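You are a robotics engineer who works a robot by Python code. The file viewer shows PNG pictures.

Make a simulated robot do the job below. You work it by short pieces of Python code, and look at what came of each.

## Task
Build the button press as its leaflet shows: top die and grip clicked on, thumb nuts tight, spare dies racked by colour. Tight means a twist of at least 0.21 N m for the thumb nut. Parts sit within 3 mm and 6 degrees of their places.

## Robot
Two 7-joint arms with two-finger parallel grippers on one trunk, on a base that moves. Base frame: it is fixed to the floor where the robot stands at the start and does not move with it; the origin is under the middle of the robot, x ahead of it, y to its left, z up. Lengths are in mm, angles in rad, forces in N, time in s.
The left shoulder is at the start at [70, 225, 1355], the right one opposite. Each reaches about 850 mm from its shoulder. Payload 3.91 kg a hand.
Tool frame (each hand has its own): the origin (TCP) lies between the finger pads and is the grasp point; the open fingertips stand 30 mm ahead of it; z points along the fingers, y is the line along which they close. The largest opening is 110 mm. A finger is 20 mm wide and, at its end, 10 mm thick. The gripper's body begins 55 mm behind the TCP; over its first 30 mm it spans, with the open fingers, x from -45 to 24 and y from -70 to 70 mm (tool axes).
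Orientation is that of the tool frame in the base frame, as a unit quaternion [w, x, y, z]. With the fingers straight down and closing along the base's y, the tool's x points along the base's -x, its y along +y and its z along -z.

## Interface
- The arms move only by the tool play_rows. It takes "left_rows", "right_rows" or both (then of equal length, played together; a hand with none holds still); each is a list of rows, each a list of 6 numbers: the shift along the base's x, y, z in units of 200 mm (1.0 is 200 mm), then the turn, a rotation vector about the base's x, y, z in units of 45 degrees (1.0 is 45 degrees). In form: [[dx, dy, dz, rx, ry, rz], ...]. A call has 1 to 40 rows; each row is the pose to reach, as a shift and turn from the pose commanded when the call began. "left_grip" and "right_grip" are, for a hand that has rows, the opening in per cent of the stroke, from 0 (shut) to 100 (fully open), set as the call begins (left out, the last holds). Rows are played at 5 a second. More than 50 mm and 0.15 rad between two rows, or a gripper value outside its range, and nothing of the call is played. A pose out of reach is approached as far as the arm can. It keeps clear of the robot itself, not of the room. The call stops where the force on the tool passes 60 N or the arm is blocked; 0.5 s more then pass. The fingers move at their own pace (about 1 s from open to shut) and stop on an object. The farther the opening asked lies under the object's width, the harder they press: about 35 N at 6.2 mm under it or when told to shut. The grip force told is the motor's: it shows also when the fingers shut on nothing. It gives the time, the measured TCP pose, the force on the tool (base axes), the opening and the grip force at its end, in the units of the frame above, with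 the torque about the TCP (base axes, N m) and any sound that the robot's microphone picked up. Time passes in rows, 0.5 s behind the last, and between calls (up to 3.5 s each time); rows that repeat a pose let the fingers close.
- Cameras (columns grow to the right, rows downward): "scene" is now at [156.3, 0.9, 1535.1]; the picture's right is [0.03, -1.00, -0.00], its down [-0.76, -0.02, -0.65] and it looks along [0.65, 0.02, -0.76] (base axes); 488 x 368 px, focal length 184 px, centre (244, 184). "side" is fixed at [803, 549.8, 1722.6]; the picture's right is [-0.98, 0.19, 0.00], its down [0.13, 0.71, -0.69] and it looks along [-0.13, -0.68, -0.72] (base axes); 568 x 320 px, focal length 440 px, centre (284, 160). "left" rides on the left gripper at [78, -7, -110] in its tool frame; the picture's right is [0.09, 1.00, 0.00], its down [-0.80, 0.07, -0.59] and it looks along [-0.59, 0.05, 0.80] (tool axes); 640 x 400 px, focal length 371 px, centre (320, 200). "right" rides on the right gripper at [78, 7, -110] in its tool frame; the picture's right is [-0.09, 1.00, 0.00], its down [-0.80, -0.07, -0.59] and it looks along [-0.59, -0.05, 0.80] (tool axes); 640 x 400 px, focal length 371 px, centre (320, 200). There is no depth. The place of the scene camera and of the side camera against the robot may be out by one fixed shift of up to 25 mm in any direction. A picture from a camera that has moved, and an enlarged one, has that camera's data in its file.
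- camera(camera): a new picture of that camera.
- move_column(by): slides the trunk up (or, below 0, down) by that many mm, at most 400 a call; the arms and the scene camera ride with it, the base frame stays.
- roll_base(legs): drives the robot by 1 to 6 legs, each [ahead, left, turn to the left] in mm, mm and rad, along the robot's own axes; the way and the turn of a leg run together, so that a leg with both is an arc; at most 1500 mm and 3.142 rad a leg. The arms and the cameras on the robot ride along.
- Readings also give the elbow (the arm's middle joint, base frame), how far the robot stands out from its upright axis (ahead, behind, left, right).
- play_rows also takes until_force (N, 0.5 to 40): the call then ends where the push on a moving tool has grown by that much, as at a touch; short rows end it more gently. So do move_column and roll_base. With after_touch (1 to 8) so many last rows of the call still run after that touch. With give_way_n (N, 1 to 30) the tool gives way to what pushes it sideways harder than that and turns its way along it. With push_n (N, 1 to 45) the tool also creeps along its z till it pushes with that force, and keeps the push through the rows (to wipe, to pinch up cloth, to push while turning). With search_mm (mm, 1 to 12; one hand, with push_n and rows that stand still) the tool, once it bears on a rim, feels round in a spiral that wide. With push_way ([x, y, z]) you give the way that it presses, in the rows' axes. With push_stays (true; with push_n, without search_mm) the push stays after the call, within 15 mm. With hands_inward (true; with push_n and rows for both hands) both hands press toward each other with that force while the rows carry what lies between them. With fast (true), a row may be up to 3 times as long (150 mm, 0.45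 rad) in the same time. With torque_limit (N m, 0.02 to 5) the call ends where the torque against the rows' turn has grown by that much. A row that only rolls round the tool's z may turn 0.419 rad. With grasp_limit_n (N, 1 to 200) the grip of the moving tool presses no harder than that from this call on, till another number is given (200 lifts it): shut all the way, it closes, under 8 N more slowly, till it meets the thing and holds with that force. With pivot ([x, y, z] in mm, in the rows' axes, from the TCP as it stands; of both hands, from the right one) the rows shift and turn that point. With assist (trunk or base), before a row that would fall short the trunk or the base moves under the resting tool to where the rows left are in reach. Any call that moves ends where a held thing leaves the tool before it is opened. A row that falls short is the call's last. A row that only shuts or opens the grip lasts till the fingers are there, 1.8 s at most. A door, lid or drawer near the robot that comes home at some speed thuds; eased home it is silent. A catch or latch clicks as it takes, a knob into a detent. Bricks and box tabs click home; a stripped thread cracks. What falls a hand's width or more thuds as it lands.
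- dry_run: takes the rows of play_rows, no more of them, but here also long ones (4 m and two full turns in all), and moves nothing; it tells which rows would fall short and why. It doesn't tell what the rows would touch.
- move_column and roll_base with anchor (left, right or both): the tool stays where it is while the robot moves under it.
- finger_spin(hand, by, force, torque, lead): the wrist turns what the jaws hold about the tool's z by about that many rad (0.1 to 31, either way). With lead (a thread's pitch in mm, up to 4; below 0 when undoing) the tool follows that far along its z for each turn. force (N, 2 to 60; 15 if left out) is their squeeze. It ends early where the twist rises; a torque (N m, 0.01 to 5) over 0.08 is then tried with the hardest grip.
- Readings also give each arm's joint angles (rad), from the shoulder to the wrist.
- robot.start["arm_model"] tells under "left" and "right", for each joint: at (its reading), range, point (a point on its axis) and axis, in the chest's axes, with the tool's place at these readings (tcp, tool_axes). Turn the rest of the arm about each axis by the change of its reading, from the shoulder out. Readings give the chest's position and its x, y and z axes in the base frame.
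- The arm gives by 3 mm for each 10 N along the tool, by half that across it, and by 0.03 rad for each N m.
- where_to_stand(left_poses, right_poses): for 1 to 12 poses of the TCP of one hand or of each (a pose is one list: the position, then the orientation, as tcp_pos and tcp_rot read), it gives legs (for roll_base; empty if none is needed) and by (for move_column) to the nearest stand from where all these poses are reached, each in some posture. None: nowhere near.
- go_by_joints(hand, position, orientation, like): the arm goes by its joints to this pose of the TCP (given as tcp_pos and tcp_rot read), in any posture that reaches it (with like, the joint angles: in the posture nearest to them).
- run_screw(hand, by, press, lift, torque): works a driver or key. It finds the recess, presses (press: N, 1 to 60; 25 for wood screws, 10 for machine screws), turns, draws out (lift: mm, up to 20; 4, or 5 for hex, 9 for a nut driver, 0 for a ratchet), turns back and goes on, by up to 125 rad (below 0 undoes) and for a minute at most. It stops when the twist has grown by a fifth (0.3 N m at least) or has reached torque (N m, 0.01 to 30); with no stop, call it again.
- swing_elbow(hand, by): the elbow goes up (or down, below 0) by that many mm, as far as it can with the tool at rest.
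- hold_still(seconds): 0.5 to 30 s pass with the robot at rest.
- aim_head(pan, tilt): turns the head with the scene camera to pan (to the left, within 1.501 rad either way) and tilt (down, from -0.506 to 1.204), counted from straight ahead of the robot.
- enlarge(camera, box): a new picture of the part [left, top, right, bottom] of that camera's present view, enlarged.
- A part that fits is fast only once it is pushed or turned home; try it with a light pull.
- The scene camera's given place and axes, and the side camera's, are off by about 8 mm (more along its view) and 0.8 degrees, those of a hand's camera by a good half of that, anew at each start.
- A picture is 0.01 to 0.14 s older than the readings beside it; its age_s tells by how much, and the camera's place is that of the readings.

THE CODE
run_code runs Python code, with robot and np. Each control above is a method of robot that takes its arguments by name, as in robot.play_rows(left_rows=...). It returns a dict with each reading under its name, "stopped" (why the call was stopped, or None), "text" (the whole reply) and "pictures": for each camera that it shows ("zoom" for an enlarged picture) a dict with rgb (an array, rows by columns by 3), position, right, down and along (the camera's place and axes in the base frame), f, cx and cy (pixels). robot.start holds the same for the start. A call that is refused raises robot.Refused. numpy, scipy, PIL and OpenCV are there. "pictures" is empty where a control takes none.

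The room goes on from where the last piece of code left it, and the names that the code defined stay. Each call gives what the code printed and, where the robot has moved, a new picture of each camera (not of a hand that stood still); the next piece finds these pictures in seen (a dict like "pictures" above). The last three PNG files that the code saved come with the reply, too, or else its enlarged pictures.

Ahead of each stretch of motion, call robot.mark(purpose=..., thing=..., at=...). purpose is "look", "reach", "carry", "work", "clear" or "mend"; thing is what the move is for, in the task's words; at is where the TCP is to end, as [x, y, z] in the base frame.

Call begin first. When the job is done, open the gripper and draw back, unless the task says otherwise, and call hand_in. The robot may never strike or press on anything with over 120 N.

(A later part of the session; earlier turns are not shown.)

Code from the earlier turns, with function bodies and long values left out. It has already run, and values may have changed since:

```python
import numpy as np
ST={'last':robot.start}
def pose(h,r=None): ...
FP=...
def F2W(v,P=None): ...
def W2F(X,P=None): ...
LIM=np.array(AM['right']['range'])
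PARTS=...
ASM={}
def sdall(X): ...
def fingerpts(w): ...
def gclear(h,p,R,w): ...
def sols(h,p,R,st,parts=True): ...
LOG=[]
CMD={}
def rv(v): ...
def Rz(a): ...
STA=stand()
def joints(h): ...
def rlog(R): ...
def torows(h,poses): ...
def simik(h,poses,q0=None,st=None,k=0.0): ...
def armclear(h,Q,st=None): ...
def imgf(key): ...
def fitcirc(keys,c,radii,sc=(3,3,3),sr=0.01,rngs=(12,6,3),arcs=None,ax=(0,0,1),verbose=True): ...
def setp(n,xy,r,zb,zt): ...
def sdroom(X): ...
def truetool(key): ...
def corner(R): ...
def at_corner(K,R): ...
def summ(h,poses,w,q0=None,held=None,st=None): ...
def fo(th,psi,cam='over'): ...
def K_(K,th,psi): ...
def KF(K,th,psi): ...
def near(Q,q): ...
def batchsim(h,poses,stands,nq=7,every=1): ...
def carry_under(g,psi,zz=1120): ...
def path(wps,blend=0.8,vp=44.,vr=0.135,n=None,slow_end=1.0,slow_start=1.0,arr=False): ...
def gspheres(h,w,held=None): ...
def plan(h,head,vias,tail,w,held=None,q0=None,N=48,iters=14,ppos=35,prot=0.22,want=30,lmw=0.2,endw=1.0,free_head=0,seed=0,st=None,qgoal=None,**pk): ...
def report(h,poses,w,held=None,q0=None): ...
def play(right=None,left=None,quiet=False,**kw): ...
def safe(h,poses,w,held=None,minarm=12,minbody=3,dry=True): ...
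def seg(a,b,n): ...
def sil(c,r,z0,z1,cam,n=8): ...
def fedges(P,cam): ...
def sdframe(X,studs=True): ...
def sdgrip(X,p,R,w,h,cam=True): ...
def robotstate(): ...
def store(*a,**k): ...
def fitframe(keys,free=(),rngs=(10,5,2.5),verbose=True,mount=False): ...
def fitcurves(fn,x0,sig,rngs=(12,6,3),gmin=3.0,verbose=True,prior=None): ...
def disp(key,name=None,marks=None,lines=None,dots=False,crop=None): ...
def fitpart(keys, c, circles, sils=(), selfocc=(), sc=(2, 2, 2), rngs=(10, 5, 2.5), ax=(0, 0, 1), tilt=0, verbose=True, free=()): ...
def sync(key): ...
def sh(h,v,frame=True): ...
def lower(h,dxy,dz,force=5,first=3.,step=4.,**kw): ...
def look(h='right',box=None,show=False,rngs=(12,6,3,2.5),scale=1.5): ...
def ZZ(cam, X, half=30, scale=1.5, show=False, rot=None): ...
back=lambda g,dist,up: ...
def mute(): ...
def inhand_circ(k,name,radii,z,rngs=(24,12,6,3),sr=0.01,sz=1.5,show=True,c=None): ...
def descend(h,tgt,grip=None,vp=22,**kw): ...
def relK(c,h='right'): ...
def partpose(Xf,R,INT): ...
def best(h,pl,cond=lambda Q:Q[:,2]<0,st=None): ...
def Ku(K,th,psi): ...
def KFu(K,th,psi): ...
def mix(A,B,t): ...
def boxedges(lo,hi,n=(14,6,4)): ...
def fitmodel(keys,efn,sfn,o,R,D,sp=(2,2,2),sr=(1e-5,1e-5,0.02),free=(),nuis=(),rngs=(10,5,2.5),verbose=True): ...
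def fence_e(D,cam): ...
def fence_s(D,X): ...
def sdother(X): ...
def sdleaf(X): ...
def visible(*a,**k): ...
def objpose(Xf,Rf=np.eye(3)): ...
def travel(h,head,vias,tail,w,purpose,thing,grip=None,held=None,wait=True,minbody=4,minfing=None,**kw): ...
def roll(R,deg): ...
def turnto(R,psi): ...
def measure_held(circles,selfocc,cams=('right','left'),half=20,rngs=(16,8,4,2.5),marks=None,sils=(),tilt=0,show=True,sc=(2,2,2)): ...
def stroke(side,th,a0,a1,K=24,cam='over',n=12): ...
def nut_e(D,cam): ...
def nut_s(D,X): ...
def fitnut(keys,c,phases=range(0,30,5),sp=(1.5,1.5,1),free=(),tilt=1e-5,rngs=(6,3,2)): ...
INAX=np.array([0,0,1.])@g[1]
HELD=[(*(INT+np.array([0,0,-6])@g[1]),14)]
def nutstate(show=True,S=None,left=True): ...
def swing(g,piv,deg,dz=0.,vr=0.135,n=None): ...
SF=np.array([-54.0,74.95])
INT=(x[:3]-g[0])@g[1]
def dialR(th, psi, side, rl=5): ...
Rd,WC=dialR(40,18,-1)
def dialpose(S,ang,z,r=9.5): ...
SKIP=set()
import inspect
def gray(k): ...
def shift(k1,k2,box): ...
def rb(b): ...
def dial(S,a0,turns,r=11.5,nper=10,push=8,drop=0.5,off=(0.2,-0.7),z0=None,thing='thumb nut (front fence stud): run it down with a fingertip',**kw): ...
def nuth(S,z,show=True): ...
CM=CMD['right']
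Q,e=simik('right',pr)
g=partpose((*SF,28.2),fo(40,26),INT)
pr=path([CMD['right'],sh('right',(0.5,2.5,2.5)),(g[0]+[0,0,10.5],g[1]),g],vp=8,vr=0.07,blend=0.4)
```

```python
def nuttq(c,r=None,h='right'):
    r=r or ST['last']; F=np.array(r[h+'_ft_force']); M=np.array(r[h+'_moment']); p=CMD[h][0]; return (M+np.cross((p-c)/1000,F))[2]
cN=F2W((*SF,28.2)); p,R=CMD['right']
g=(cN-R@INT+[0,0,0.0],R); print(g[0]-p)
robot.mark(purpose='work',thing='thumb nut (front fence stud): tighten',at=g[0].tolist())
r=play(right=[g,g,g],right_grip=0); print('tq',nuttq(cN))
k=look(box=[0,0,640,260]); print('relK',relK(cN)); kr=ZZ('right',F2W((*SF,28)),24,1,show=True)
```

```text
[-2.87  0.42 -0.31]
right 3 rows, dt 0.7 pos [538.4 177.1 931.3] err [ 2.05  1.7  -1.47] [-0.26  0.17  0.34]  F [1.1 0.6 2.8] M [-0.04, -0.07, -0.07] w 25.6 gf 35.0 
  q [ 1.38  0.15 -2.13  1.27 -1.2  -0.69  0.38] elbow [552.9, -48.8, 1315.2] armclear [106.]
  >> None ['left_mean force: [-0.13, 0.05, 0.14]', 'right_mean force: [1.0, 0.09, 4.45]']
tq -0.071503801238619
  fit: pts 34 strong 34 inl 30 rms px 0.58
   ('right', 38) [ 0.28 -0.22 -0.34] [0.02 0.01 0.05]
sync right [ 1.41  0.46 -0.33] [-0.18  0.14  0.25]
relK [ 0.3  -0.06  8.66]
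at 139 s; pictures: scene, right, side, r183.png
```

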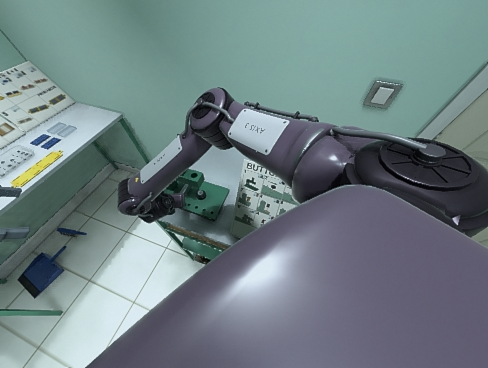

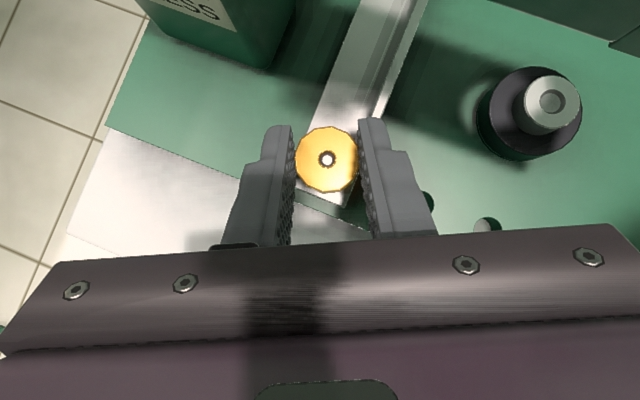

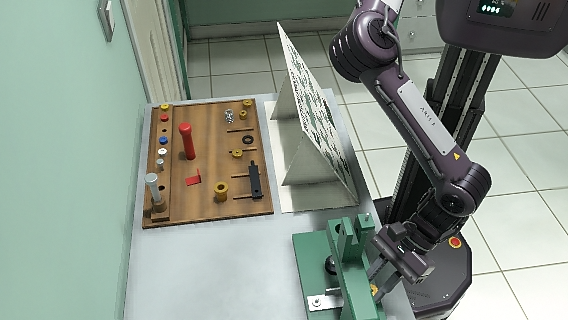

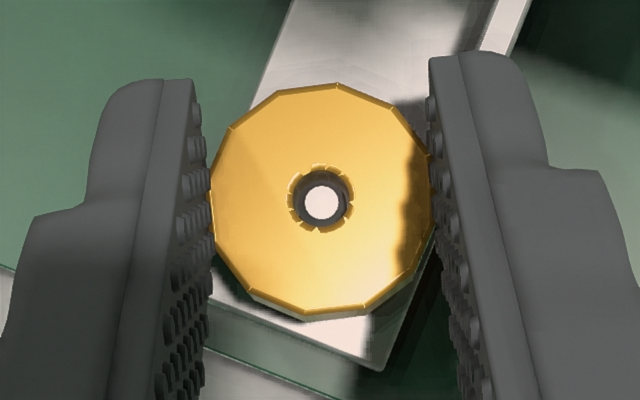

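```python
g=CMD['right']; pr=swing(g,cN,-33,dz=0.3,n=13); print(summ('right',pr,26))
robot.mark(purpose='work',thing='thumb nut (front fence stud): tighten',at=pr[-1][0].tolist())
r=play(right=pr,torque_limit=0.33); print('turned',np.degrees(rlog(pose('right')[1]@g[1].T)),'tq',nuttq(cN))
k=look(box=[0,0,640,260]); print('relK',relK(cN)); kr=ZZ('right',F2W((*SF,28)),24,1,show=True)
```

```text
{'n': 13, 'err': 0.0, 'arm': 79, 'at': 12, 'lm': 0.01, 'j': 5, 'lat': 12, 'dq': 0.08, 'qend': array([ 1.22, -0.16, -1.98,  0.54, -1.46, -0.5 ,  0.58]), 'el': array([ 456.,  -24., 1277.])}
right 13 rows, dt 2.8 pos [536.  180.2 932.4] err [-1.05 -2.59 -0.19] [-0.03 -0.32 18.12] reset F [ 0.2 -1.   0.2] M [0.19, 0.03, -0.05] w 24.9 gf 34.6 
  q [ 1.3   0.03 -2.04  1.01 -1.37 -0.63  0.54] elbow [516.0, -37.5, 1297.5] armclear [96.]
  >> stopped in row 7 (right hand): the torque grew by the amount asked; the commanded pose is now the measured one ['stopped in row 7 (right hand): the torque grew by the amount asked; the commanded pose is now the measured one']
turned [  0.06  -0.31 -14.88] tq -0.03692804865711094
  fit: pts 79 strong 79 inl 69 rms px 0.33
   ('right', 39) [ 0.51 -0.18  0.13] [0.01 0.02 0.02]
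sync right [ 0.31 -1.2  -0.27] [0.03 0.05 0.  ]
relK [0.91 0.06 8.77]
at 142 s; pictures: scene, right, side, r185.png
```

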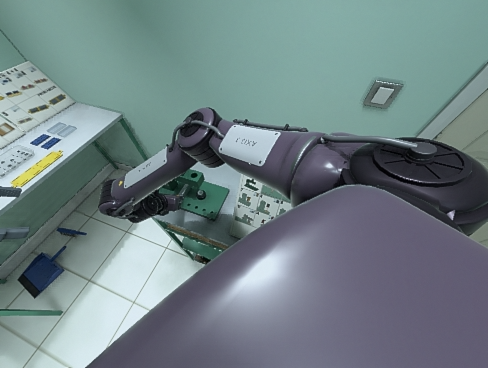

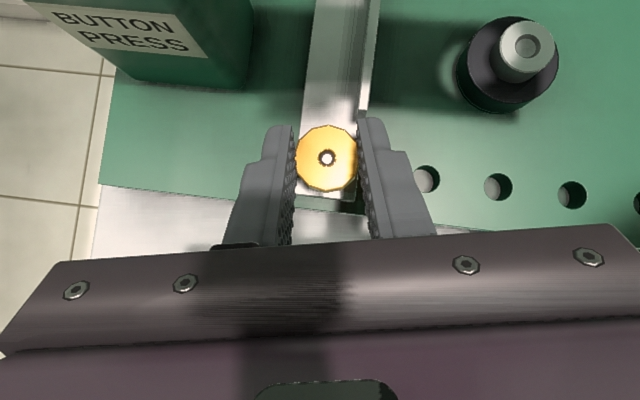

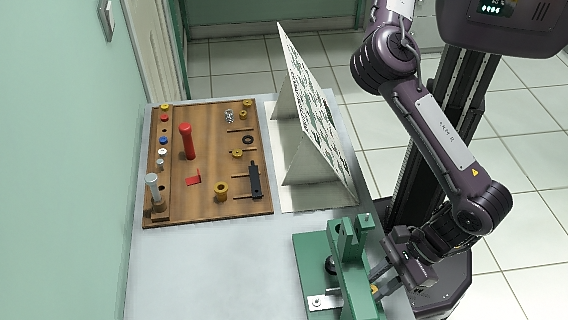

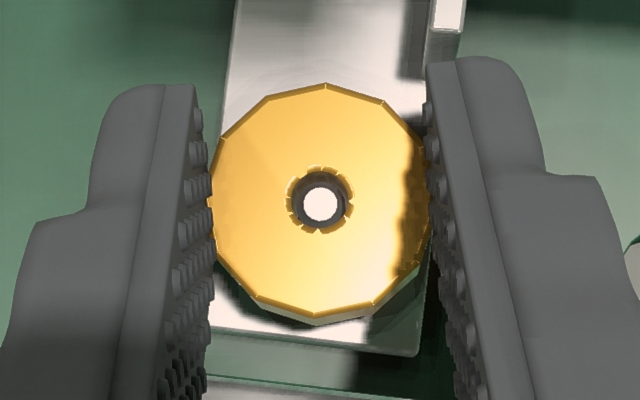

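```python
g=CMD['right']; pr=swing(g,cN,-4,n=3); pr+= [pr[-1]]
r=play(right=pr,torque_limit=0.5); print('turned',np.degrees(rlog(pose('right')[1]@g[1].T)),'tq',nuttq(cN))
k=look(box=[0,0,640,260]); print('relK',relK(cN)); kr2=ZZ('right',F2W((*SF,28)),24,1,show=True)
for kk in ('r183','r185',kr2):
    o,ph,D,R=fitnut([kk],cN,sp=(1,1,0.1)); print(kk,W2F(o),ph)
disp(kr2,dots=True)
```

```text
right 4 rows, dt 1.8 pos [535.2 181.6 932.7] err [-1.01  1.71  0.57] [-0.08  0.02  0.8 ]  F [-1.3 -1.3 -0.7] M [0.04, 0.04, 0.25] w 24.9 gf 35.5 
  q [ 1.29  0.01 -2.02  0.95 -1.4  -0.61  0.56] elbow [509.1, -38.7, 1293.9] armclear [92.]
turned [-0.08  0.02 -3.2 ] tq 0.26550487969420516
  fit: pts 79 strong 79 inl 69 rms px 0.39
   ('right', 40) [ 1.28 -0.58  0.03] [0.02 0.06 0.03]
sync right [ 0.28 -0.28 -0.02] [-0.06  0.01  0.68]
relK [0.75 0.08 8.74]
r183 [-53.87  74.89  28.25] 27.290513543463558
r185 [-54.05  75.01  28.24] 15.865255548615858
r187 [-53.96  75.06  28.24] 12.803591239822438
at 144 s; pictures: scene, right, side, r187.png
```

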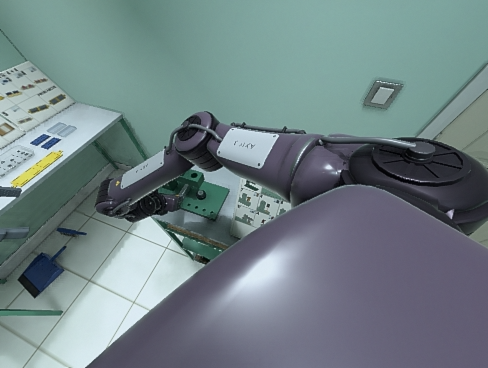

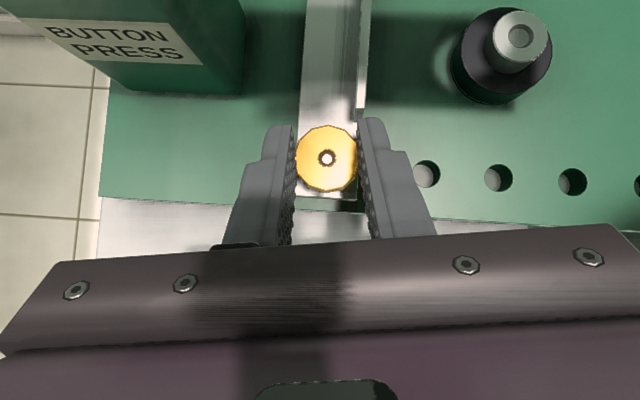

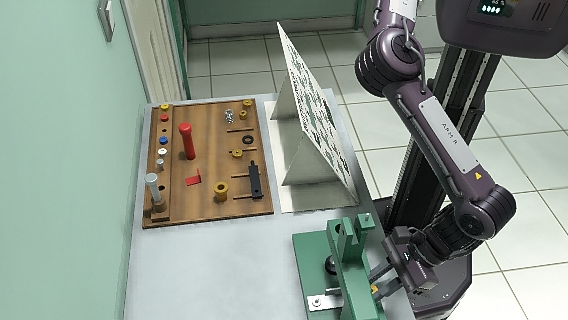

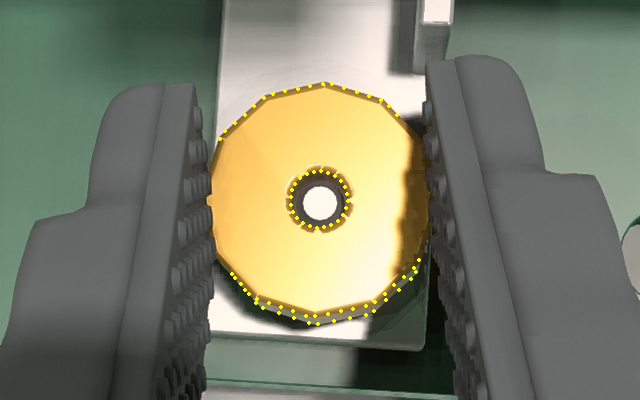

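```python
g=CMD['right']; pr=swing(g,cN,-4.5,n=3); pr+= [pr[-1]]
r=play(right=pr,torque_limit=0.25); print('turned',np.degrees(rlog(pose('right')[1]@g[1].T)),'tq',nuttq(cN))
k=look(box=[0,0,640,260]); print('relK',relK(cN)); kr2=ZZ('right',F2W((*SF,28)),24,1,show=False)
o,ph,D,R=fitnut([kr2],cN,sp=(1,1,0.1)); print(W2F(o),ph); disp(kr2,dots=True)
```

```text
right 4 rows, dt 1.2 pos [536.1 181.7 932.3] err [-0.23  0.93  0.14] [-0.15  0.03 -0.07]  F [ 0.6 -1.9 -0.4] M [-0.04, 0.08, 0.33] w 25.0 gf 35.3 
  q [ 1.26 -0.04 -2.    0.84 -1.43 -0.58  0.58] elbow [495.6, -34.7, 1286.3] armclear [85.]
turned [-0.16  0.03 -4.57] tq 0.35401748214526496
  fit: pts 89 strong 89 inl 79 rms px 0.37
   ('right', 41) [ 0.82 -0.74 -0.02] [0.03 0.02 0.01]
sync right [ 0.2   0.04 -0.04] [-0.11  0.06 -0.09]
relK [0.61 0.14 8.78]
[-53.95  75.09  28.24] 9.49972374104028
at 145 s; pictures: scene, right, side, r189.png
```

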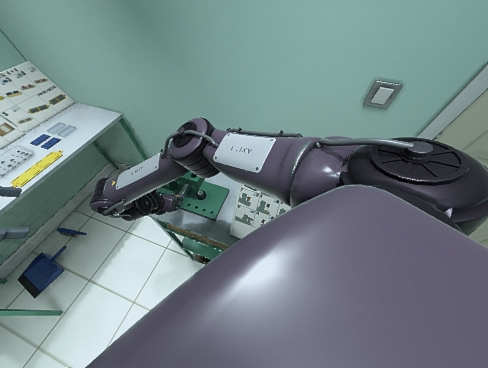

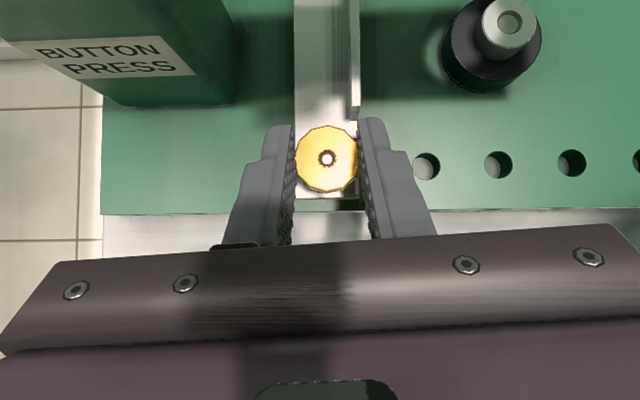

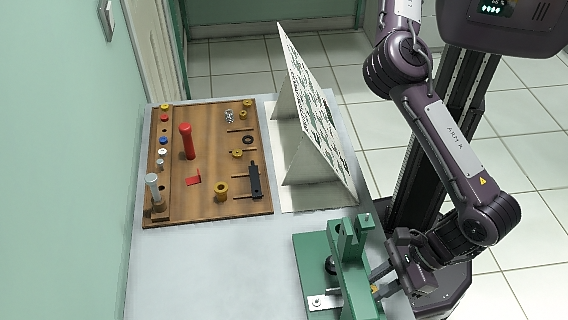

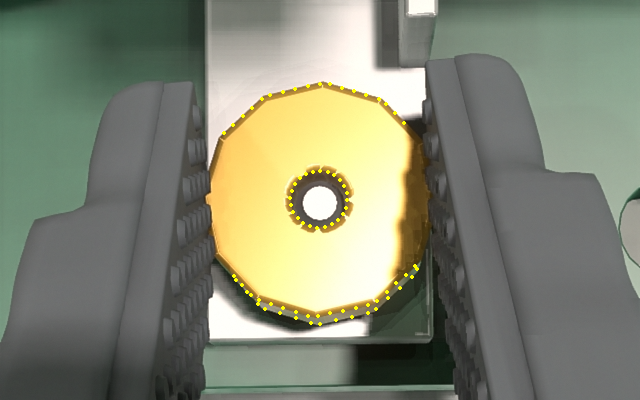

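```python
import time
SB=np.array([54.05,74.93]); ST['nut1done']=True
def nutpose(S,ztop,th,psi,cam='over',fw=2.0,dep=8.0):
    R=fo(th,psi,cam); f=np.r_[R[:2,2]/np.linalg.norm(R[:2,2]),0]; return at_corner(F2W((*S,ztop-dep))-fw*f,R)
print(nutpose(SF,28.2,40,26)[0],partpose((*SF,28.2),fo(40,26),INT)[0])
for cam in('over','under'):
  for th in (30,40,50,60):
    out=[]
    for psi in range(100,241,10):
        g=nutpose(SB,28.2,th,psi,cam); b,f=gclear('right',*g,27); s=best('right',g,cond=lambda Q:Q[:,2]<9)
        out.append('%d:%s'%(psi,'b%.0f f%.0f '%(b.min(),f.min())+('-' if s is None else 'c%d l%.2f'%(s[1],s[2]))))
    print(cam,th,' | '.join(out))
```

```text
[536.52 175.31 932.99] [536.55 175.32 932.87]
over 30 100:b-19 f0 c36 l0.80 | 110:b-14 f-1 c46 l0.85 | 120:b-8 f-0 c52 l0.36 | 130:b-1 f-0 c44 l0.32 | 140:b7 f-2 c42 l0.27 | 150:b17 f-1 c43 l0.31 | 160:b15 f1 c51 l0.34 | 170:b13 f2 c40 l0.38 | 180:b13 f5 c49 l0.13 | 190:b14 f7 - | 200:b14 f9 - | 210:b12 f9 - | 220:b6 f9 - | 230:b-1 f8 - | 240:b-8 f5 -
over 40 100:b-16 f-1 c38 l0.18 | 110:b-9 f-1 c53 l0.26 | 120:b-1 f0 c48 l0.47 | 130:b9 f-1 c49 l0.36 | 140:b19 f-1 c54 l0.35 | 150:b30 f1 c51 l0.36 | 160:b41 f3 c41 l0.31 | 170:b44 f5 - | 180:b45 f7 - | 190:b46 f9 - | 200:b40 f9 - | 210:b29 f9 - | 220:b18 f9 - | 230:b7 f9 - | 240:b-2 f7 -
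over 50 100:b-12 f-1 c39 l0.23 | 110:b-3 f-1 c47 l0.31 | 120:b6 f-0 c49 l0.25 | 130:b18 f-0 c44 l0.32 | 140:b30 f0 c38 l0.27 | 150:b43 f4 c30 l0.19 | 160:b55 f6 - | 170:b66 f9 - | 180:b70 f9 - | 190:b65 f9 - | 200:b54 f9 - | 210:b42 f9 - | 220:b29 f9 - | 230:b17 f9 - | 240:b5 f9 -
over 60 100:b-4 f-1 c22 l0.15 | 110:b5 f-1 c24 l0.16 | 120:b16 f-1 c30 l0.22 | 130:b28 f0 c27 l0.65 | 140:b42 f2 c14 l0.42 | 150:b54 f6 - | 160:b54 f9 - | 170:b54 f9 - | 180:b54 f9 - | 190:b54 f9 - | 200:b54 f9 - | 210:b53 f9 - | 220:b39 f9 - | 230:b25 f9 - | 240:b11 f9 -
under 30 100:b-19 f0 c36 l0.79 | 110:b-14 f-1 c46 l0.86 | 120:b-8 f-0 c51 l0.44 | 130:b-1 f-0 c44 l0.30 | 140:b7 f-2 c40 l0.32 | 150:b17 f-1 c42 l0.33 | 160:b24 f1 c57 l0.37 | 170:b27 f2 c40 l0.38 | 180:b31 f5 c48 l0.14 | 190:b27 f7 - | 200:b24 f9 - | 210:b16 f9 - | 220:b6 f9 - | 230:b-1 f8 - | 240:b-8 f5 -
under 40 100:b-16 f-1 c23 l0.21 | 110:b-9 f-1 c33 l0.33 | 120:b-1 f0 c48 l0.55 | 130:b9 f-1 c49 l0.34 | 140:b19 f-1 c41 l0.28 | 150:b30 f1 c46 l0.35 | 160:b41 f3 c44 l0.28 | 170:b45 f5 - | 180:b49 f7 - | 190:b45 f9 - | 200:b40 f9 - | 210:b29 f9 - | 220:b18 f9 - | 230:b7 f9 - | 240:b-2 f7 -
under 50 100:b-12 f-1 c36 l0.17 | 110:b-3 f-1 c46 l0.27 | 120:b6 f-0 c34 l0.30 | 130:b18 f-0 c43 l0.52 | 140:b30 f0 c31 l0.21 | 150:b43 f4 c28 l0.22 | 160:b55 f6 - | 170:b62 f9 - | 180:b62 f9 - | 190:b62 f9 - | 200:b54 f9 - | 210:b42 f9 - | 220:b29 f9 - | 230:b17 f9 - | 240:b5 f9 -
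under 60 100:b-4 f-1 c16 l0.15 | 110:b5 f-1 c22 l0.18 | 120:b16 f-1 c30 l0.27 | 130:b28 f0 c28 l0.62 | 140:b32 f2 c14 l0.44 | 150:b32 f6 - | 160:b32 f9 - | 170:b32 f9 - | 180:b32 f9 - | 190:b32 f9 - | 200:b32 f9 - | 210:b32 f9 - | 220:b32 f9 - | 230:b25 f9 - | 240:b11 f9 -
at 145 s; pictures: none, as the robot has not moved
```

```python
def thpsi(R):
    z=Rz(-FP['yaw'])@R[:,2]; return round(np.degrees(np.arccos(-z[2]))),round(np.degrees(np.arctan2(z[1],z[0])))
for l in LOG[-34:]:
    r=l[2]; p,R=pose('right',r); print(l[0],r['t'],len(l[1].get('right_rows',[])),p,thpsi(R),np.round(r['right_joint angles'],2),r['right_gripper_width'])
for th in (30,33,36):
    for psi in (150,160,170,176):
        g=nutpose(SB,28.2,th,psi,fw=3); Q,cl,lm,pw=sols('right',*g,STA); m=(cl>15)
        print(th,psi,gclear('right',*g,27)[0].round(),gclear('right',*g,34)[1].round(1)); 
        o=np.argsort(-np.minimum(cl,150*lm))[:3]
        for i in o: print('     ',Q[i].round(2),round(cl[i]),round(lm[i],2))
```

```text
play_rows 22.7 7 [588.4 103.  916.6] (45, 15) [ 1.41  0.18 -2.33  1.39 -1.27 -0.67  0.76] 39.2
play_rows 29.5 27 [ 943.5 -384.5  945.4] (45, 22) [ 0.61  1.71 -2.    1.38  0.42 -0.21 -0.88] 46.1
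play_rows 30.6 4 [ 944.1 -385.6  914.4] (45, 22) [ 0.57  1.6  -2.05  1.28  0.48 -0.23 -0.82] 32.1
play_rows 37.7 27 [584.7 100.9 951.7] (45, 15) [ 1.54  0.17 -2.39  1.52 -1.31 -0.58  0.85] 20.1
play_rows 39.6 6 [586.9 102.1 931.3] (45, 15) [ 1.47  0.18 -2.37  1.45 -1.28 -0.62  0.8 ] 20.1
play_rows 46.1 25 [ 812.9 -227.8  942.6] (35, -90) [ 1.49  1.02 -2.36  1.16 -1.35  0.13 -1.86] 31.0
play_rows 47.7 6 [ 831.5 -277.7  908.7] (41, -89) [ 1.28  0.94 -2.34  0.94 -1.31  0.16 -1.94] 18.9
play_rows 48.5 2 [ 829.6 -277.6  907. ] (41, -89) [ 1.28  0.95 -2.34  0.95 -1.31  0.16 -1.93] 3.5
play_rows 54.1 22 [555.3 169.1 955.2] (41, 0) [ 1.49 -0.1  -2.4   1.04 -1.33 -0.18 -2.29] 3.4
play_rows 57.1 11 [556.  168.3 922.2] (41, 0) [ 1.38 -0.11 -2.37  0.91 -1.31 -0.25 -2.36] 3.4
play_rows 65.2 32 [ 900.2 -439.   933. ] (30, 21) [ 2.01  2.35 -2.31  1.37 -0.58 -0.12 -1.81] 14.8
play_rows 68.0 11 [ 901.4 -441.6  898.9] (30, 21) [ 2.1   2.33 -2.44  1.26 -0.51 -0.09 -1.84] 27.2
play_rows 75.0 27 [541.1 181.2 944.4] (33, -8) [ 1.44 -0.12 -2.35  0.88 -1.3  -0.04  0.82] 16.6
play_rows 76.8 7 [541.6 183.5 922.9] (33, -8) [ 1.34 -0.13 -2.27  0.74 -1.32 -0.14  0.73] 16.5
play_rows 83.7 27 [ 844.4 -435.9  930.3] (34, 77) [ 1.9   2.21 -2.4   1.14 -0.72  0.58 -2.65] 26.5
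play_rows 85.6 5 [ 844.9 -437.1  898. ] (34, 77) [ 2.02  2.18 -2.56  1.03 -0.65  0.62 -2.66] 26.5
play_rows 91.2 21 [662.9 173.6 945.6] (34, 141) [ 1.39  0.68 -2.1   0.98 -0.48  0.65 -2.27] 15.6
play_rows 93.0 7 [663.9 173.2 926.3] (34, 141) [ 1.34  0.64 -2.1   0.91 -0.46  0.67 -2.28] 15.6
play_rows 97.7 16 [ 872.6 -139.6  931.9] (40, 62) [ 0.97  1.56 -1.93  1.48  0.09  0.02 -1.5 ] 20.8
play_rows 100.1 7 [ 876.9 -142.3  901.9] (40, 77) [ 0.94  1.43 -2.03  1.25  0.23  0.3  -1.61] 34.8
play_rows 105.8 21 [541.5 172.5 947.7] (40, 44) [ 1.34  0.45 -1.99  1.54 -0.92 -0.88 -0.18] 26.9
play_rows 107.8 12 [537.4 173.4 938.2] (40, 44) [ 1.32  0.42 -2.    1.5  -0.91 -0.9  -0.18] 26.9
play_rows 110.6 12 [536.7 183.9 934.1] (40, -5) [ 1.24 -0.12 -1.98  0.67 -1.47 -0.53  0.62] 26.9
play_rows 114.1 9 [538.9 173.6 938. ] (40, 43) [ 1.46  0.3  -2.22  1.5  -0.9  -0.77  0.04] 34.0
play_rows 116.9 12 [535.1 184.4 937.6] (41, -5) [ 1.24 -0.12 -1.97  0.65 -1.48 -0.55  0.6 ] 26.9
play_rows 119.1 8 [543.3 170.9 945.2] (40, 25) [ 1.44  0.16 -2.17  1.33 -1.22 -0.64  0.6 ] 33.9
play_rows 124.0 22 [542.7 171.8 942.1] (40, 24) [ 1.42  0.16 -2.16  1.31 -1.23 -0.66  0.59] 34.0
play_rows 132.5 40 [540.1 172.2 939.2] (40, 24) [ 1.38  0.18 -2.11  1.29 -1.23 -0.69  0.56] 34.0
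play_rows 137.0 20 [543.9 171.2 939.5] (40, 24) [ 1.37  0.19 -2.09  1.29 -1.23 -0.7   0.53] 34.0
play_rows 138.6 5 [537.8 176.4 933.7] (40, 25) [ 1.38  0.16 -2.13  1.27 -1.2  -0.69  0.38] 34.0
play_rows 139.3 3 [538.4 177.1 931.3] (40, 26) [ 1.38  0.15 -2.13  1.27 -1.2  -0.69  0.38] 25.6
play_rows 142.1 13 [536.  180.2 932.4] (40, 11) [ 1.3   0.03 -2.04  1.01 -1.37 -0.63  0.54] 24.9
play_rows 143.9 4 [535.2 181.6 932.7] (40, 7) [ 1.29  0.01 -2.02  0.95 -1.4  -0.61  0.56] 24.9
play_rows 145.1 4 [536.1 181.7 932.3] (40, 3) [ 1.26 -0.04 -2.    0.84 -1.43 -0.58  0.58] 25.0
30 150 [168.  18. 229.  99.] [213.1   0.1 254.   40.2]
      [ 1.07  0.    1.    0.34  1.16 -1.18  0.07] 44 0.31
      [ 1.1   0.03  1.07  0.3   1.18 -1.11  0.03] 50 0.26
      [ 1.1   0.03  1.07  0.3   1.18 -1.11  0.03] 50 0.26
30 160 [188.  16. 231.  99.] [217.2   1.  256.9  40.2]
      [ 1.33  0.41 -2.23  0.55 -0.66  0.96 -2.65] 51 0.34
      [ 1.35  0.42 -2.27  0.59 -0.59  0.97 -2.59] 50 0.3
      [ 1.32  0.4  -2.18  0.51 -0.73  0.96 -2.72] 52 0.28
30 170 [196.  14. 236.  99.] [218.1   2.9 261.3  40.2]
      [ 0.86  0.04  0.6   0.53  0.05 -1.63  0.91] 39 0.38
      [ 0.87  0.03  0.59  0.52  0.13 -1.63  0.84] 38 0.38
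      [ 0.86  0.04  0.61  0.53 -0.03 -1.63  0.97] 36 0.38
30 176 [202.  14. 241.  99.] [219.    4.5 262.7  40.2]
      [ 0.93  0.09  0.57  0.37 -0.04 -1.6   0.91] 43 0.33
      [ 0.94  0.08  0.56  0.37  0.04 -1.6   0.84] 43 0.33
      [ 0.93  0.1   0.57  0.36 -0.11 -1.6   0.97] 40 0.32
33 150 [169.  22. 226.  95.] [213.    0.4 250.5  40.2]
      [ 1.06  0.03  0.99  0.33  1.1  -1.25  0.11] 47 0.29
      [ 1.07  0.03  1.    0.32  1.11 -1.24  0.1 ] 47 0.29
      [ 1.03  0.01  0.93  0.39  1.07 -1.32  0.15] 41 0.35
33 160 [189.  24. 229.  95.] [216.8   1.9 254.7  40.2]
      [ 1.3   0.4  -2.23  0.49 -0.63  1.04 -2.65] 48 0.34
      [ 1.32  0.42 -2.26  0.53 -0.56  1.04 -2.59] 47 0.3
      [ 1.29  0.38 -2.2   0.44 -0.69  1.05 -2.71] 50 0.29
33 170 [198.  24. 234.  95.] [217.8   3.7 259.7  40.2]
      [ 0.93  0.07  0.63  0.39  0.18 -1.6   0.77] 44 0.36
      [ 0.95  0.07  0.63  0.37  0.25 -1.59  0.71] 43 0.33
      [ 0.95  0.07  0.63  0.36  0.27 -1.59  0.69] 42 0.32
33 176 [204.  24. 239.  95.] [218.9   5.3 262.1  40.2]
36 150 [170.  26. 222.  91.] [212.8   0.7 246.9  40.2]
      [ 1.04  0.04  0.96  0.34  1.02 -1.33  0.17] 48 0.3
      [ 1.01  0.02  0.92  0.39  0.99 -1.38  0.21] 44 0.36
      [ 1.05  0.05  0.98  0.32  1.03 -1.32  0.16] 50 0.29
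36 160 [190.  33. 226.  91.] [216.5   2.8 252.4  40.2]
      [ 1.26  0.38 -2.22  0.4  -0.6   1.13 -2.65] 47 0.34
      [ 1.28  0.4  -2.25  0.45 -0.53  1.12 -2.59] 44 0.31
      [ 0.9   0.02  0.73  0.5   0.44 -1.6   0.64] 43 0.41
36 170 [200.  34. 233.  91.] [217.6   4.7 258.1  40.2]
      [ 1.02  0.17  0.68  0.15  0.   -1.52  0.91] 43 0.12
      [ 1.16  0.28 -2.49  0.15 -0.02  1.39 -2.25] 50 0.08
36 176 [206.  34. 238.  91.] [218.7   6.2 261.5  40.2]
at 145 s; pictures: none, as the robot has not moved
```

```python
q_w=np.array([1.34,0.64,-2.1,0.91,-0.46,0.67,-2.28])
for dz in (0,-60,-120,-180):
    st=(STA[0],STA[1],STA[2],STA[3]+dz)
    for th in (30,33,36):
        g=nutpose(SB,28.2,th,140,fw=3); Q,cl,lm,pw=sols('right',*g,st); m=(Q[:,2]<-1.5)
        if not m.any(): print(dz,th,'none'); continue
        Q=Q[m];cl=cl[m];lm=lm[m]; i=np.argmax(np.minimum(cl,150*lm))
        pr=[nutpose(SB,28.2,th,a,fw=3) for a in range(140,191,5)]; QQ,e=simik('right',pr,Q[i],st); ac=armclear('right',QQ,st)[0]; l=np.minimum(QQ-LIM[:,0],LIM[:,1]-QQ).min(1)
        print(dz,th,Q[i].round(2),'err',e.round(0),'ac',ac.round(0),'lm',l.round(2))
```

```text
0 30 [ 1.44  0.62 -2.29  0.96 -0.35  0.66 -2.12] err [  0.   0.   0.   0.   0.   0.   0.   0.  18. 175. 100.] ac [ 42.  39.  41.  45.  50.  54.  58.  56.  51. -32.   1.] lm [0.27 0.24 0.2  0.16 0.12 0.07 0.03 0.   0.   0.   0.  ]
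0 33 [ 1.42  0.64 -2.28  0.95 -0.3   0.69 -2.12] err [  0.   0.   0.   0.   0.   0.   0.   2.  69. 204. 236.] ac [ 36.  41.  35.  40.  44.  49.  53.  53.  28.  -2. -18.] lm [0.29 0.25 0.22 0.18 0.13 0.09 0.05 0.   0.   0.   0.  ]
0 36 [ 1.39  0.65 -2.26  0.93 -0.26  0.73 -2.12] err [  0.   0.   0.   0.   0.   0.   0.  17.  74.  83. 152.] ac [35. 37. 34. 34. 39. 44. 49. 46. 27. 50. 45.] lm [0.31 0.27 0.24 0.2  0.16 0.12 0.08 0.02 0.   0.05 0.  ]
-60 30 [ 1.57  0.71 -2.22  1.11 -0.54  0.62 -2.18] err [ 0.  0.  0.  0.  0.  0.  0.  0.  0. 29. 97.] ac [42. 36. 30. 32. 29. 35. 40. 46. 55. 51. 48.] lm [0.35 0.31 0.27 0.23 0.18 0.13 0.08 0.02 0.   0.   0.  ]
-60 33 [ 1.55  0.74 -2.21  1.11 -0.49  0.65 -2.18] err [  0.   0.   0.   0.   0.   0.   0.   0.   0.  32. 138.] ac [44. 38. 31. 27. 30. 30. 36. 45. 57. 57. 16.] lm [0.36 0.32 0.28 0.24 0.19 0.14 0.08 0.03 0.   0.   0.  ]
-60 36 [ 1.53  0.76 -2.19  1.1  -0.44  0.69 -2.18] err [  0.   0.   0.   0.   0.   0.   0.   0.   0.  23. 161.] ac [ 46.  39.  32.  23.  29.  24.  34.  44.  56.  49. -25.] lm [0.37 0.33 0.29 0.25 0.2  0.14 0.09 0.04 0.   0.   0.  ]
-120 30 [ 1.75  0.76 -2.27  1.23 -0.59  0.64 -2.14] err [  0.   0.   0.   0.   0.   0.   0.   0.   0.  28. 114.] ac [42. 39. 33. 26. 22. 26. 27. 37. 47. 41. 26.] lm [0.29 0.26 0.23 0.19 0.15 0.1  0.05 0.   0.   0.   0.  ]
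-120 33 [ 1.75  0.78 -2.3   1.24 -0.52  0.68 -2.12] err [ 0.  0.  0.  0.  0.  0.  0.  0.  0.  9. 42.] ac [40. 41. 35. 28. 19. 24. 25. 36. 43. 48. 41.] lm [0.27 0.24 0.2  0.17 0.12 0.08 0.03 0.   0.   0.   0.  ]
-120 36 [ 1.74  0.8  -2.32  1.24 -0.44  0.71 -2.09] err [ 0.  0.  0.  0.  0.  0.  0.  0.  0. 29. 70.] ac [37. 41. 36. 29. 21. 20. 23. 31. 39. 42. 41.] lm [0.25 0.22 0.19 0.15 0.11 0.07 0.03 0.   0.   0.   0.  ]
-180 30 [ 1.95  0.76 -2.4   1.32 -0.58  0.71 -2.05] err [ 0.  0.  0.  0.  0.  0.  0.  0.  0. 10. 25.] ac [31. 33. 27. 21. 14. 20. 17. 28. 34. 39. 38.] lm [0.17 0.14 0.11 0.08 0.04 0.01 0.   0.   0.   0.   0.  ]
-180 33 [ 1.93  0.79 -2.39  1.32 -0.54  0.73 -2.05] err [  0.   0.   0.   0.   0.   0.   0.   0.   0.  22. 158.] ac [26. 30. 30. 24. 16. 14. 18. 23. 31. 36. 17.] lm [0.18 0.15 0.12 0.09 0.05 0.01 0.   0.   0.   0.   0.  ]
-180 36 [ 1.92  0.82 -2.38  1.32 -0.49  0.75 -2.05] err [ 0.  0.  0.  0.  0.  0.  0.  0. 13. 70. 44.] ac [21. 25. 29. 26. 18. 10. 12. 18. 30. 22. 33.] lm [0.19 0.16 0.13 0.1  0.06 0.02 0.   0.   0.   0.   0.  ]
at 145 s; pictures: none, as the robot has not moved
```

```python
n2=np.array([767.4,-266.7,884.0])
def pickpose(c,th,psi,fw,dep,cam='over'):
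    R=fo(th,psi,cam); f=np.r_[R[:2,2]/np.linalg.norm(R[:2,2]),0]; return at_corner(np.array(c,float)-[0,0,dep]-fw*f,R)
pn=PARTS.pop('nut2')
for th in (32,):
    for psi in range(50,131,10):
        g=pickpose(n2,th,psi,3,8); b,f=gclear('right',*g,38); print(th,psi,b.round(),f.round(),best('right',g),best('right',(g[0]+[0,0,30],g[1])))
PARTS['nut2']=pn
print(ST.get('held'),HELD,INAX)
```

```text
32 50 [ 32. 267.  58.  63.] [ 63. 258.   1.   7.] (array([-1.06,  1.93, -0.64,  1.8 ,  0.66, -0.33, -1.11]), 13, np.float64(0.09)) (array([-1.02,  2.06, -0.77,  1.88,  0.75, -0.36, -1.04]), 15, np.float64(0.13))
32 60 [ 46. 276.  58.  63.] [ 62. 259.   1.   7.] (array([-0.92,  1.86, -0.74,  1.74,  0.65, -0.17, -1.3 ]), 23, np.float64(0.23)) (array([-0.88,  1.98, -0.86,  1.82,  0.73, -0.19, -1.24]), 28, np.float64(0.28))
32 70 [ 61. 285.  58.  63.] [ 62. 261.   3.   7.] (array([-0.86,  1.83, -0.79,  1.69,  0.65, -0.02, -1.44]), 36, np.float64(0.29)) (array([-0.85,  1.96, -0.89,  1.76,  0.75, -0.05, -1.38]), 43, np.float64(0.3))
32 80 [ 61. 295.  56.  63.] [ 63. 264.   7.   7.] (array([-0.81,  1.8 , -0.81,  1.62,  0.63,  0.13, -1.58]), 50, np.float64(0.34)) (array([-0.57,  1.88, -1.05,  1.71,  0.63,  0.14, -1.58]), 56, np.float64(0.58))
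32 90 [ 67. 305.  51.  63.] [ 65. 268.  10.   7.] (array([-0.51,  1.74, -1.  ,  1.57,  0.51,  0.3 , -1.77]), 64, np.float64(0.64)) (array([-0.52,  1.86, -1.06,  1.65,  0.59,  0.29, -1.71]), 71, np.float64(0.63))
32 100 [ 74. 315.  46.  63.] [ 65. 272.   7.   7.] (array([-0.56,  1.73, -0.93,  1.51,  0.46,  0.44, -1.91]), 80, np.float64(0.59)) (array([-0.51,  1.84, -1.03,  1.58,  0.54,  0.43, -1.85]), 86, np.float64(0.64))
32 110 [ 82. 317.  38.  63.] [ 64. 277.   3.   7.] (array([-0.51,  1.71, -0.91,  1.45,  0.35,  0.57, -2.08]), 86, np.float64(0.64)) (array([-0.36,  1.8 , -1.08,  1.53,  0.39,  0.57, -2.05]), 91, np.float64(0.76))
32 120 [ 87. 316.  27.  63.] [ 64. 273.   1.   7.] (array([-0.39,  1.68, -0.92,  1.4 ,  0.15,  0.7 , -2.32]), 76, np.float64(0.68)) (array([-0.49,  1.8 , -0.93,  1.47,  0.33,  0.68, -2.18]), 93, np.float64(0.66))
32 130 [ 93. 306.  13.  63.] [ 65. 268.   1.   7.] (array([-0.68,  1.67, -0.58,  1.34,  0.01,  0.79, -2.52]), 64, np.float64(0.47)) (array([-0.55,  1.79, -0.81,  1.42,  0.18,  0.79, -2.39]), 89, np.float64(0.61))
[] [(np.float64(-6.381715647249554), np.float64(0.3503099471471092), np.float64(26.057476421605344), 14)] [ 0.64  0.   -0.77]
at 145 s; pictures: none, as the robot has not moved
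```

```python
gp=pickpose(n2,32,90,3,8); hov=(gp[0]+[0,0,30],gp[1]); g=CMD['right']
head=[g,back(g,4,16),back(g,25,60)]
tail=[(hov[0]+[0,0,50],hov[1]),hov]
vias=[(np.array([600,60,1215.]),fo(45,30)),(np.array([740,-120,1130.]),fo(40,60))]
print(ST['vias'])
```

```text
[(array([ 705.49,   28.33, 1043.76]), array([[ 0.5 ,  0.86, -0.1 ],
       [ 0.79, -0.4 ,  0.46],
       [ 0.36, -0.31, -0.88]])), (array([ 630.52,   44.63, 1158.76]), array([[ 0.42,  0.91, -0.08],
       [ 0.87, -0.37,  0.32],
       [ 0.26, -0.21, -0.94]])), (array([ 488.62,  143.48, 1072.9 ]), array([[ 0.54,  0.8 ,  0.28],
       [ 0.71, -0.6 ,  0.36],
       [ 0.45,  0.  , -0.89]]))]
at 145 s; pictures: none, as the robot has not moved
```

```python
for l,lp in zip(LOG[1:],LOG[:-1]):
    rows=l[1].get('right_rows',[])
    if len(rows)>15 and 'push_n' not in l[1] and 'right_tcp_pos' in lp[2]:
        p0,R0=pose('right',lp[2]); print('t',l[2]['t'],len(rows))
        print('   ',[ (tuple((p0+200*np.array(r[:3])).round().astype(int).tolist()),thpsi(rv(np.array(r[3:])*np.pi/4)@R0)) for r in rows[2::3]])
```

```text
t 10.4 18
    [((670, -67, 1206), (8, -47)), ((717, -84, 1194), (17, -36)), ((764, -101, 1182), (26, -25)), ((818, -123, 1146), (34, -14)), ((883, -154, 1082), (41, -3)), ((933, -177, 1032), (45, 7))]
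t 20.5 23
    [((911, -170, 970), (44, 7)), ((847, -91, 1018), (26, 26)), ((760, -23, 1089), (21, 58)), ((662, 39, 1148), (20, 86)), ((540, 51, 1103), (17, 50)), ((459, 65, 1031), (25, 14)), ((547, 93, 947), (45, 15))]
t 29.5 27
    [((561, 97, 943), (45, 15)), ((523, 69, 1033), (31, 36)), ((578, 32, 1124), (29, 69)), ((683, -13, 1189), (33, 79)), ((772, -100, 1185), (26, 45)), ((852, -187, 1171), (28, -1)), ((921, -281, 1131), (36, -20)), ((929, -361, 1026), (41, 12)), ((943, -384, 945), (45, 21))]
t 37.7 27
    [((944, -386, 926), (45, 22)), ((924, -354, 1012), (48, 17)), ((896, -251, 1085), (56, 7)), ((833, -147, 1125), (46, 14)), ((754, -47, 1148), (29, 37)), ((660, 38, 1147), (21, 56)), ((548, 76, 1094), (26, 25)), ((526, 91, 987), (41, 15)), ((588, 102, 950), (45, 15))]
t 46.1 25
    [((560, 96, 957), (45, 15)), ((511, 96, 1016), (26, 21)), ((503, 97, 1074), (7, 71)), ((601, 37, 1123), (13, 76)), ((704, -31, 1142), (15, 77)), ((792, -104, 1077), (7, 2)), ((822, -174, 1019), (20, -75)), ((812, -223, 957), (35, -89))]
t 54.1 22
    [((819, -247, 965), (41, -89)), ((791, -141, 1009), (29, -76)), ((760, -31, 1040), (15, -51)), ((679, 14, 1074), (11, -19)), ((568, 14, 1058), (23, -13)), ((543, 58, 983), (39, -5)), ((555, 155, 957), (41, 0))]
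t 65.2 32
    [((546, 164, 956), (41, 0)), ((510, 121, 1016), (26, 10)), ((505, 91, 1061), (13, 60)), ((578, 70, 1091), (17, 99)), ((661, 50, 1118), (25, 109)), ((742, -13, 1122), (30, 104)), ((821, -112, 1106), (32, 93)), ((884, -217, 1083), (31, 78)), ((890, -334, 1035), (30, 49)), ((894, -440, 972), (30, 22))]
t 75.0 27
    [((896, -442, 936), (30, 21)), ((860, -375, 1025), (30, 37)), ((820, -273, 1096), (32, 60)), ((767, -166, 1142), (33, 79)), ((695, -58, 1148), (30, 104)), ((601, 32, 1141), (20, 106)), ((499, 109, 1121), (5, 46)), ((502, 161, 1009), (25, -7)), ((542, 183, 944), (33, -8))]
t 83.7 27
    [((527, 186, 956), (33, -8)), ((491, 149, 1044), (15, 10)), ((541, 88, 1110), (12, 84)), ((652, 25, 1145), (22, 100)), ((746, -61, 1151), (27, 107)), ((802, -173, 1112), (21, 103)), ((831, -291, 1062), (23, 88)), ((840, -409, 1004), (32, 78)), ((845, -435, 930), (34, 77))]
t 91.2 21
    [((845, -435, 933), (34, 77)), ((825, -351, 1007), (36, 93)), ((799, -239, 1055), (41, 112)), ((766, -120, 1037), (39, 125)), ((733, -3, 1008), (35, 136)), ((701, 114, 979), (34, 140)), ((663, 174, 945), (34, 141))]
t 97.7 16
    [((676, 163, 958), (34, 141)), ((721, 100, 943), (36, 121)), ((765, 30, 923), (38, 98)), ((825, -66, 954), (39, 77)), ((872, -139, 946), (40, 62))]
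t 105.8 21
    [((876, -141, 938), (40, 77)), ((810, -73, 999), (34, 84)), ((724, 10, 1039), (29, 99)), ((646, 44, 1130), (22, 104)), ((548, 104, 1108), (22, 71)), ((506, 149, 1013), (35, 48)), ((541, 174, 947), (40, 44))]
at 145 s; pictures: none, as the robot has not moved
```

```python
g=CMD['right']; head=[g,back(g,4,18)]; tail=[(hov[0]+[0,0,45],hov[1]),hov]
vias=[(np.array([491,149,1044.]),fo(15,15)),(np.array([560,70,1115.]),fo(14,84)),(np.array([680,10,1150.]),fo(22,100)),(np.array([765,-130,1100.]),fo(27,100))]
t0=time.time()
pr1=plan('right',head,vias,tail,38,iters=22,prot=0.25,lmw=0.1,slow_end=1.4,slow_start=1.6); V1=ST['vias']; report('right',pr1,38); print(time.time()-t0)
Q,e=simik('right',pr1+path([hov,gp],vp=22)); q1=Q[-1]; print(q1)
INT2=gp[1].T@(n2-gp[0]); HELD2=[(*(gp[1].T@(n2-[0,0,6]-gp[0])),14)]
pn=PARTS.pop('nut2')
gb=partpose((*SB,47),fo(32,166),INT2)
pr2=plan('right',[gp,(gp[0]+[0,0,30],gp[1])],[(np.array([790,-150,1010.]),fo(33,112)),(np.array([740,40,1000.]),fo(33,145))],[(gb[0]+[18,-2,22],gb[1]),gb],27,HELD2,q0=q1,iters=20,lmw=0.15,slow_end=1.4,slow_start=1.6); V2=ST['vias']; report('right',pr2,27,HELD2)
PARTS['nut2']=pn
Q,e=simik('right',pr2,q1); q2=Q[-1]
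pr=[nutpose(SB,28.2,32,a,fw=3) for a in (166,160,150,140,130,140,150,160,166,170,174)]; QQ,e=simik('right',pr,q2); print(e.round(1),armclear('right',QQ)[0].round(),np.minimum(QQ-LIM[:,0],LIM[:,1]-QQ).min(1).round(2)); print(QQ[[0,4,-2]])
```

```text
cost 20.9 {'n': 25, 'err': 0.0, 'arm': 53, 'at': 12, 'lm': 0.01, 'j': 5, 'lat': 1, 'dq': 0.27, 'qend': array([ 1.16,  1.91, -2.2 ,  1.68, -0.08,  0.37, -2.15]), 'el': array([ 623., -496., 1408.])}
body[leaf,frame,parts,room] [33. 31. 52. 93.] fing [46. 16. 23. 37.]
19.76877450942993
[ 1.2   1.8  -2.35  1.6   0.05  0.37 -2.09]
cost 10.2 {'n': 15, 'err': 0.0, 'arm': 50, 'at': 12, 'lm': 0.19, 'j': 7, 'lat': 12, 'dq': 0.29, 'qend': array([ 1.33,  0.35, -2.29,  0.43, -0.71,  1.12, -2.77]), 'el': array([ 596.,  -87., 1305.])}
body[leaf,frame,parts,room] [69. 21. 40. 76.] fing [73. 18. 17. 20.] held [82.  2.  7.  8.]
[0. 0. 0. 0. 0. 0. 0. 0. 0. 0. 0.] [59. 52. 32. 20. 31. 20. 32. 57. 57. 54. 54.] [0.23 0.25 0.28 0.42 0.58 0.4  0.23 0.17 0.22 0.13 0.04]
[[ 1.26  0.3  -2.34  0.32 -0.61  1.17 -2.71]
 [ 1.14  0.74 -1.59  0.97 -0.78  0.35 -2.42]
 [ 1.22  0.24 -2.43  0.21 -0.51  1.29 -2.67]]
at 145 s; pictures: none, as the robot has not moved
```

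```python
def go(h,pr,w,purpose,thing,grip=None,held=None,wait=True,minbody=4,minarm=12,**kw):
    if grip is not None and wait: pr=[CMD[h]]+pr
    s=safe(h,pr,w,held,dry=False,minbody=minbody,minarm=minarm); ST['pr']=pr
    t=robot.dry_run(**{h+'_rows':torows(h,pr)})['text']; assert 'every row is in reach' in t,t
    robot.mark(purpose=purpose,thing=thing,at=pr[-1][0].tolist()); a={h:pr}
    if grip is not None: a[h+'_grip']=grip
    r=play(**a,**kw); print('  posture off plan by',abs(joints(h)-s['qend']).max().round(2)); return r
ASM['nutF']=(-54.0,74.95,13.7,12.2,28.2)
r=go('right',pr1,38,'reach','thumb nut (second)',grip=34.5)
k=ZZ('right',n2,30,1); sync(k); x=inhand_circ(k,'nut2',[3.35,13.6],884); print('relK at grasp',relK(x[:3]+[0,0,30]))
```

```text
body[leaf,frame,parts,room] [33. 31. 52. 84.] fing [46.  6. 23. 37.]
right 26 rows, dt 6.9 pos [ 766.4 -275.3  936.4] err [-0.72  1.81 -0.34] [ 0.36  0.26 -0.56]  F [-0.2 -0.1 -0.1] M [0.0, 0.0, -0.01] w 37.9 gf 0.1 
  q [ 1.19  1.92 -2.21  1.7  -0.1   0.36 -2.15] elbow [618.6, -501.0, 1407.8] armclear [61.]
  posture off plan by 0.03
sync right [-0.75  1.24  0.16] [ 0.27  0.27 -0.46]
  fit: pts 144 strong 144 inl 84 rms px 0.65
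nut2 [ 766.94 -266.97  877.85    3.36   13.59] moved by [-0.65 -0.12]
relK at grasp [1.16 0.49 1.68]
at 152 s; pictures: scene, right, side, r190.png
```

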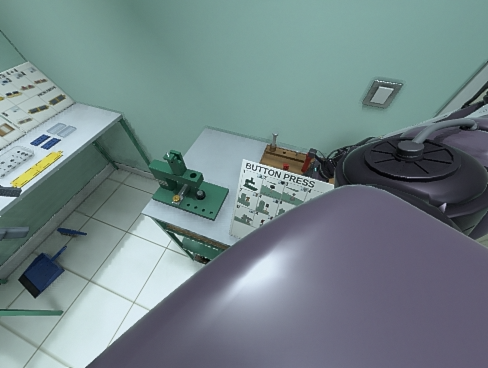

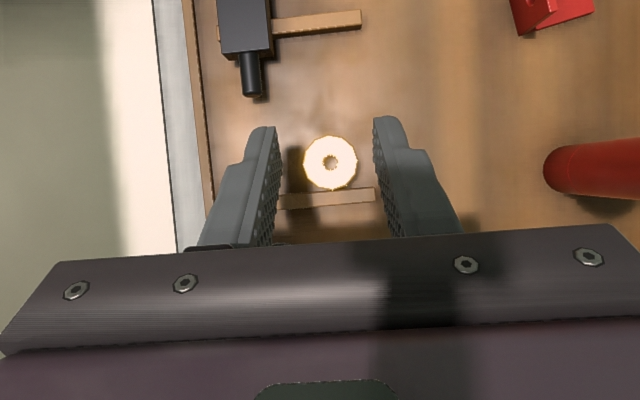

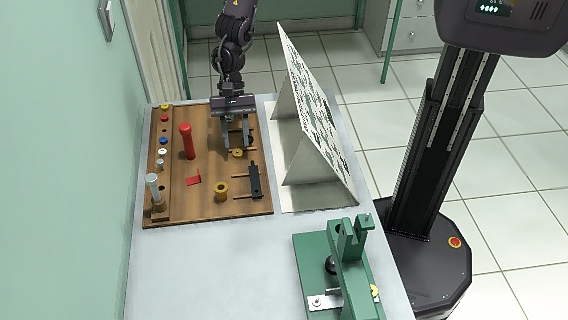

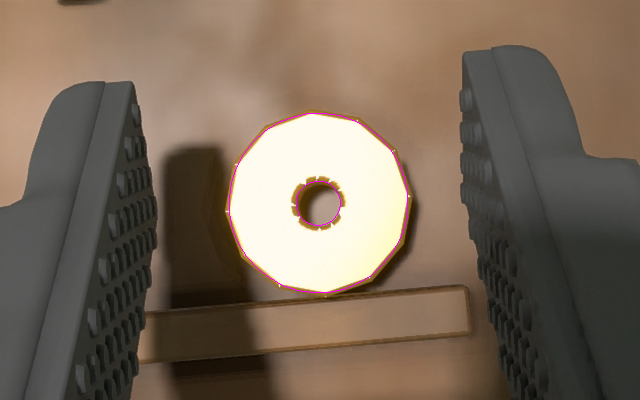

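```python
x=inhand_circ(k,'nut2',[3.9,12.8],884.2,sz=0.01,sr=1,show=False); n2=x[:3].copy()
gp=pickpose(n2,32,90,2.5,8.3)
PARTS.pop('nut2')
robot.mark(purpose='reach',thing='thumb nut (second)',at=gp[0].tolist())
r=descend('right',gp,vp=16)
k=ZZ('right',n2,24,1); sync(k); PARTS['nut2']=[*n2[:2],13.8,868.6,884]; x=inhand_circ(k,'nut2',[3.9,12.8],884.2,sz=0.01,sr=1); PARTS.pop('nut2'); print('relK',relK(x[:3]))
```

```text
fit: pts 144 strong 144 inl 113 rms px 0.48
nut2 [ 767.06 -267.19  884.2     3.93   12.84] moved by [-0.54 -0.34]
right 4 rows, dt 1.6 pos [ 766.9 -275.4  906.2] err [ 0.11  1.7  -0.44] [-0.08 -0.14 -0.  ]  F [0.8 0.  0.4] M [0.0, 0.02, -0.02] w 37.9 gf 0.0 
  q [ 1.14  1.79 -2.31  1.61  0.08  0.35 -2.08] elbow [643.0, -474.9, 1397.1] armclear [58.]
sync right [ 0.01  0.4  -0.03] [-0.09 -0.08 -0.06]
  fit: pts 144 strong 144 inl 106 rms px 0.45
nut2 [ 767.   -266.73  884.2     3.96   12.8 ] moved by [-0.06  0.46]
relK [ 2.44 -0.13  8.38]
at 154 s; pictures: scene, right, side, r191.png
```

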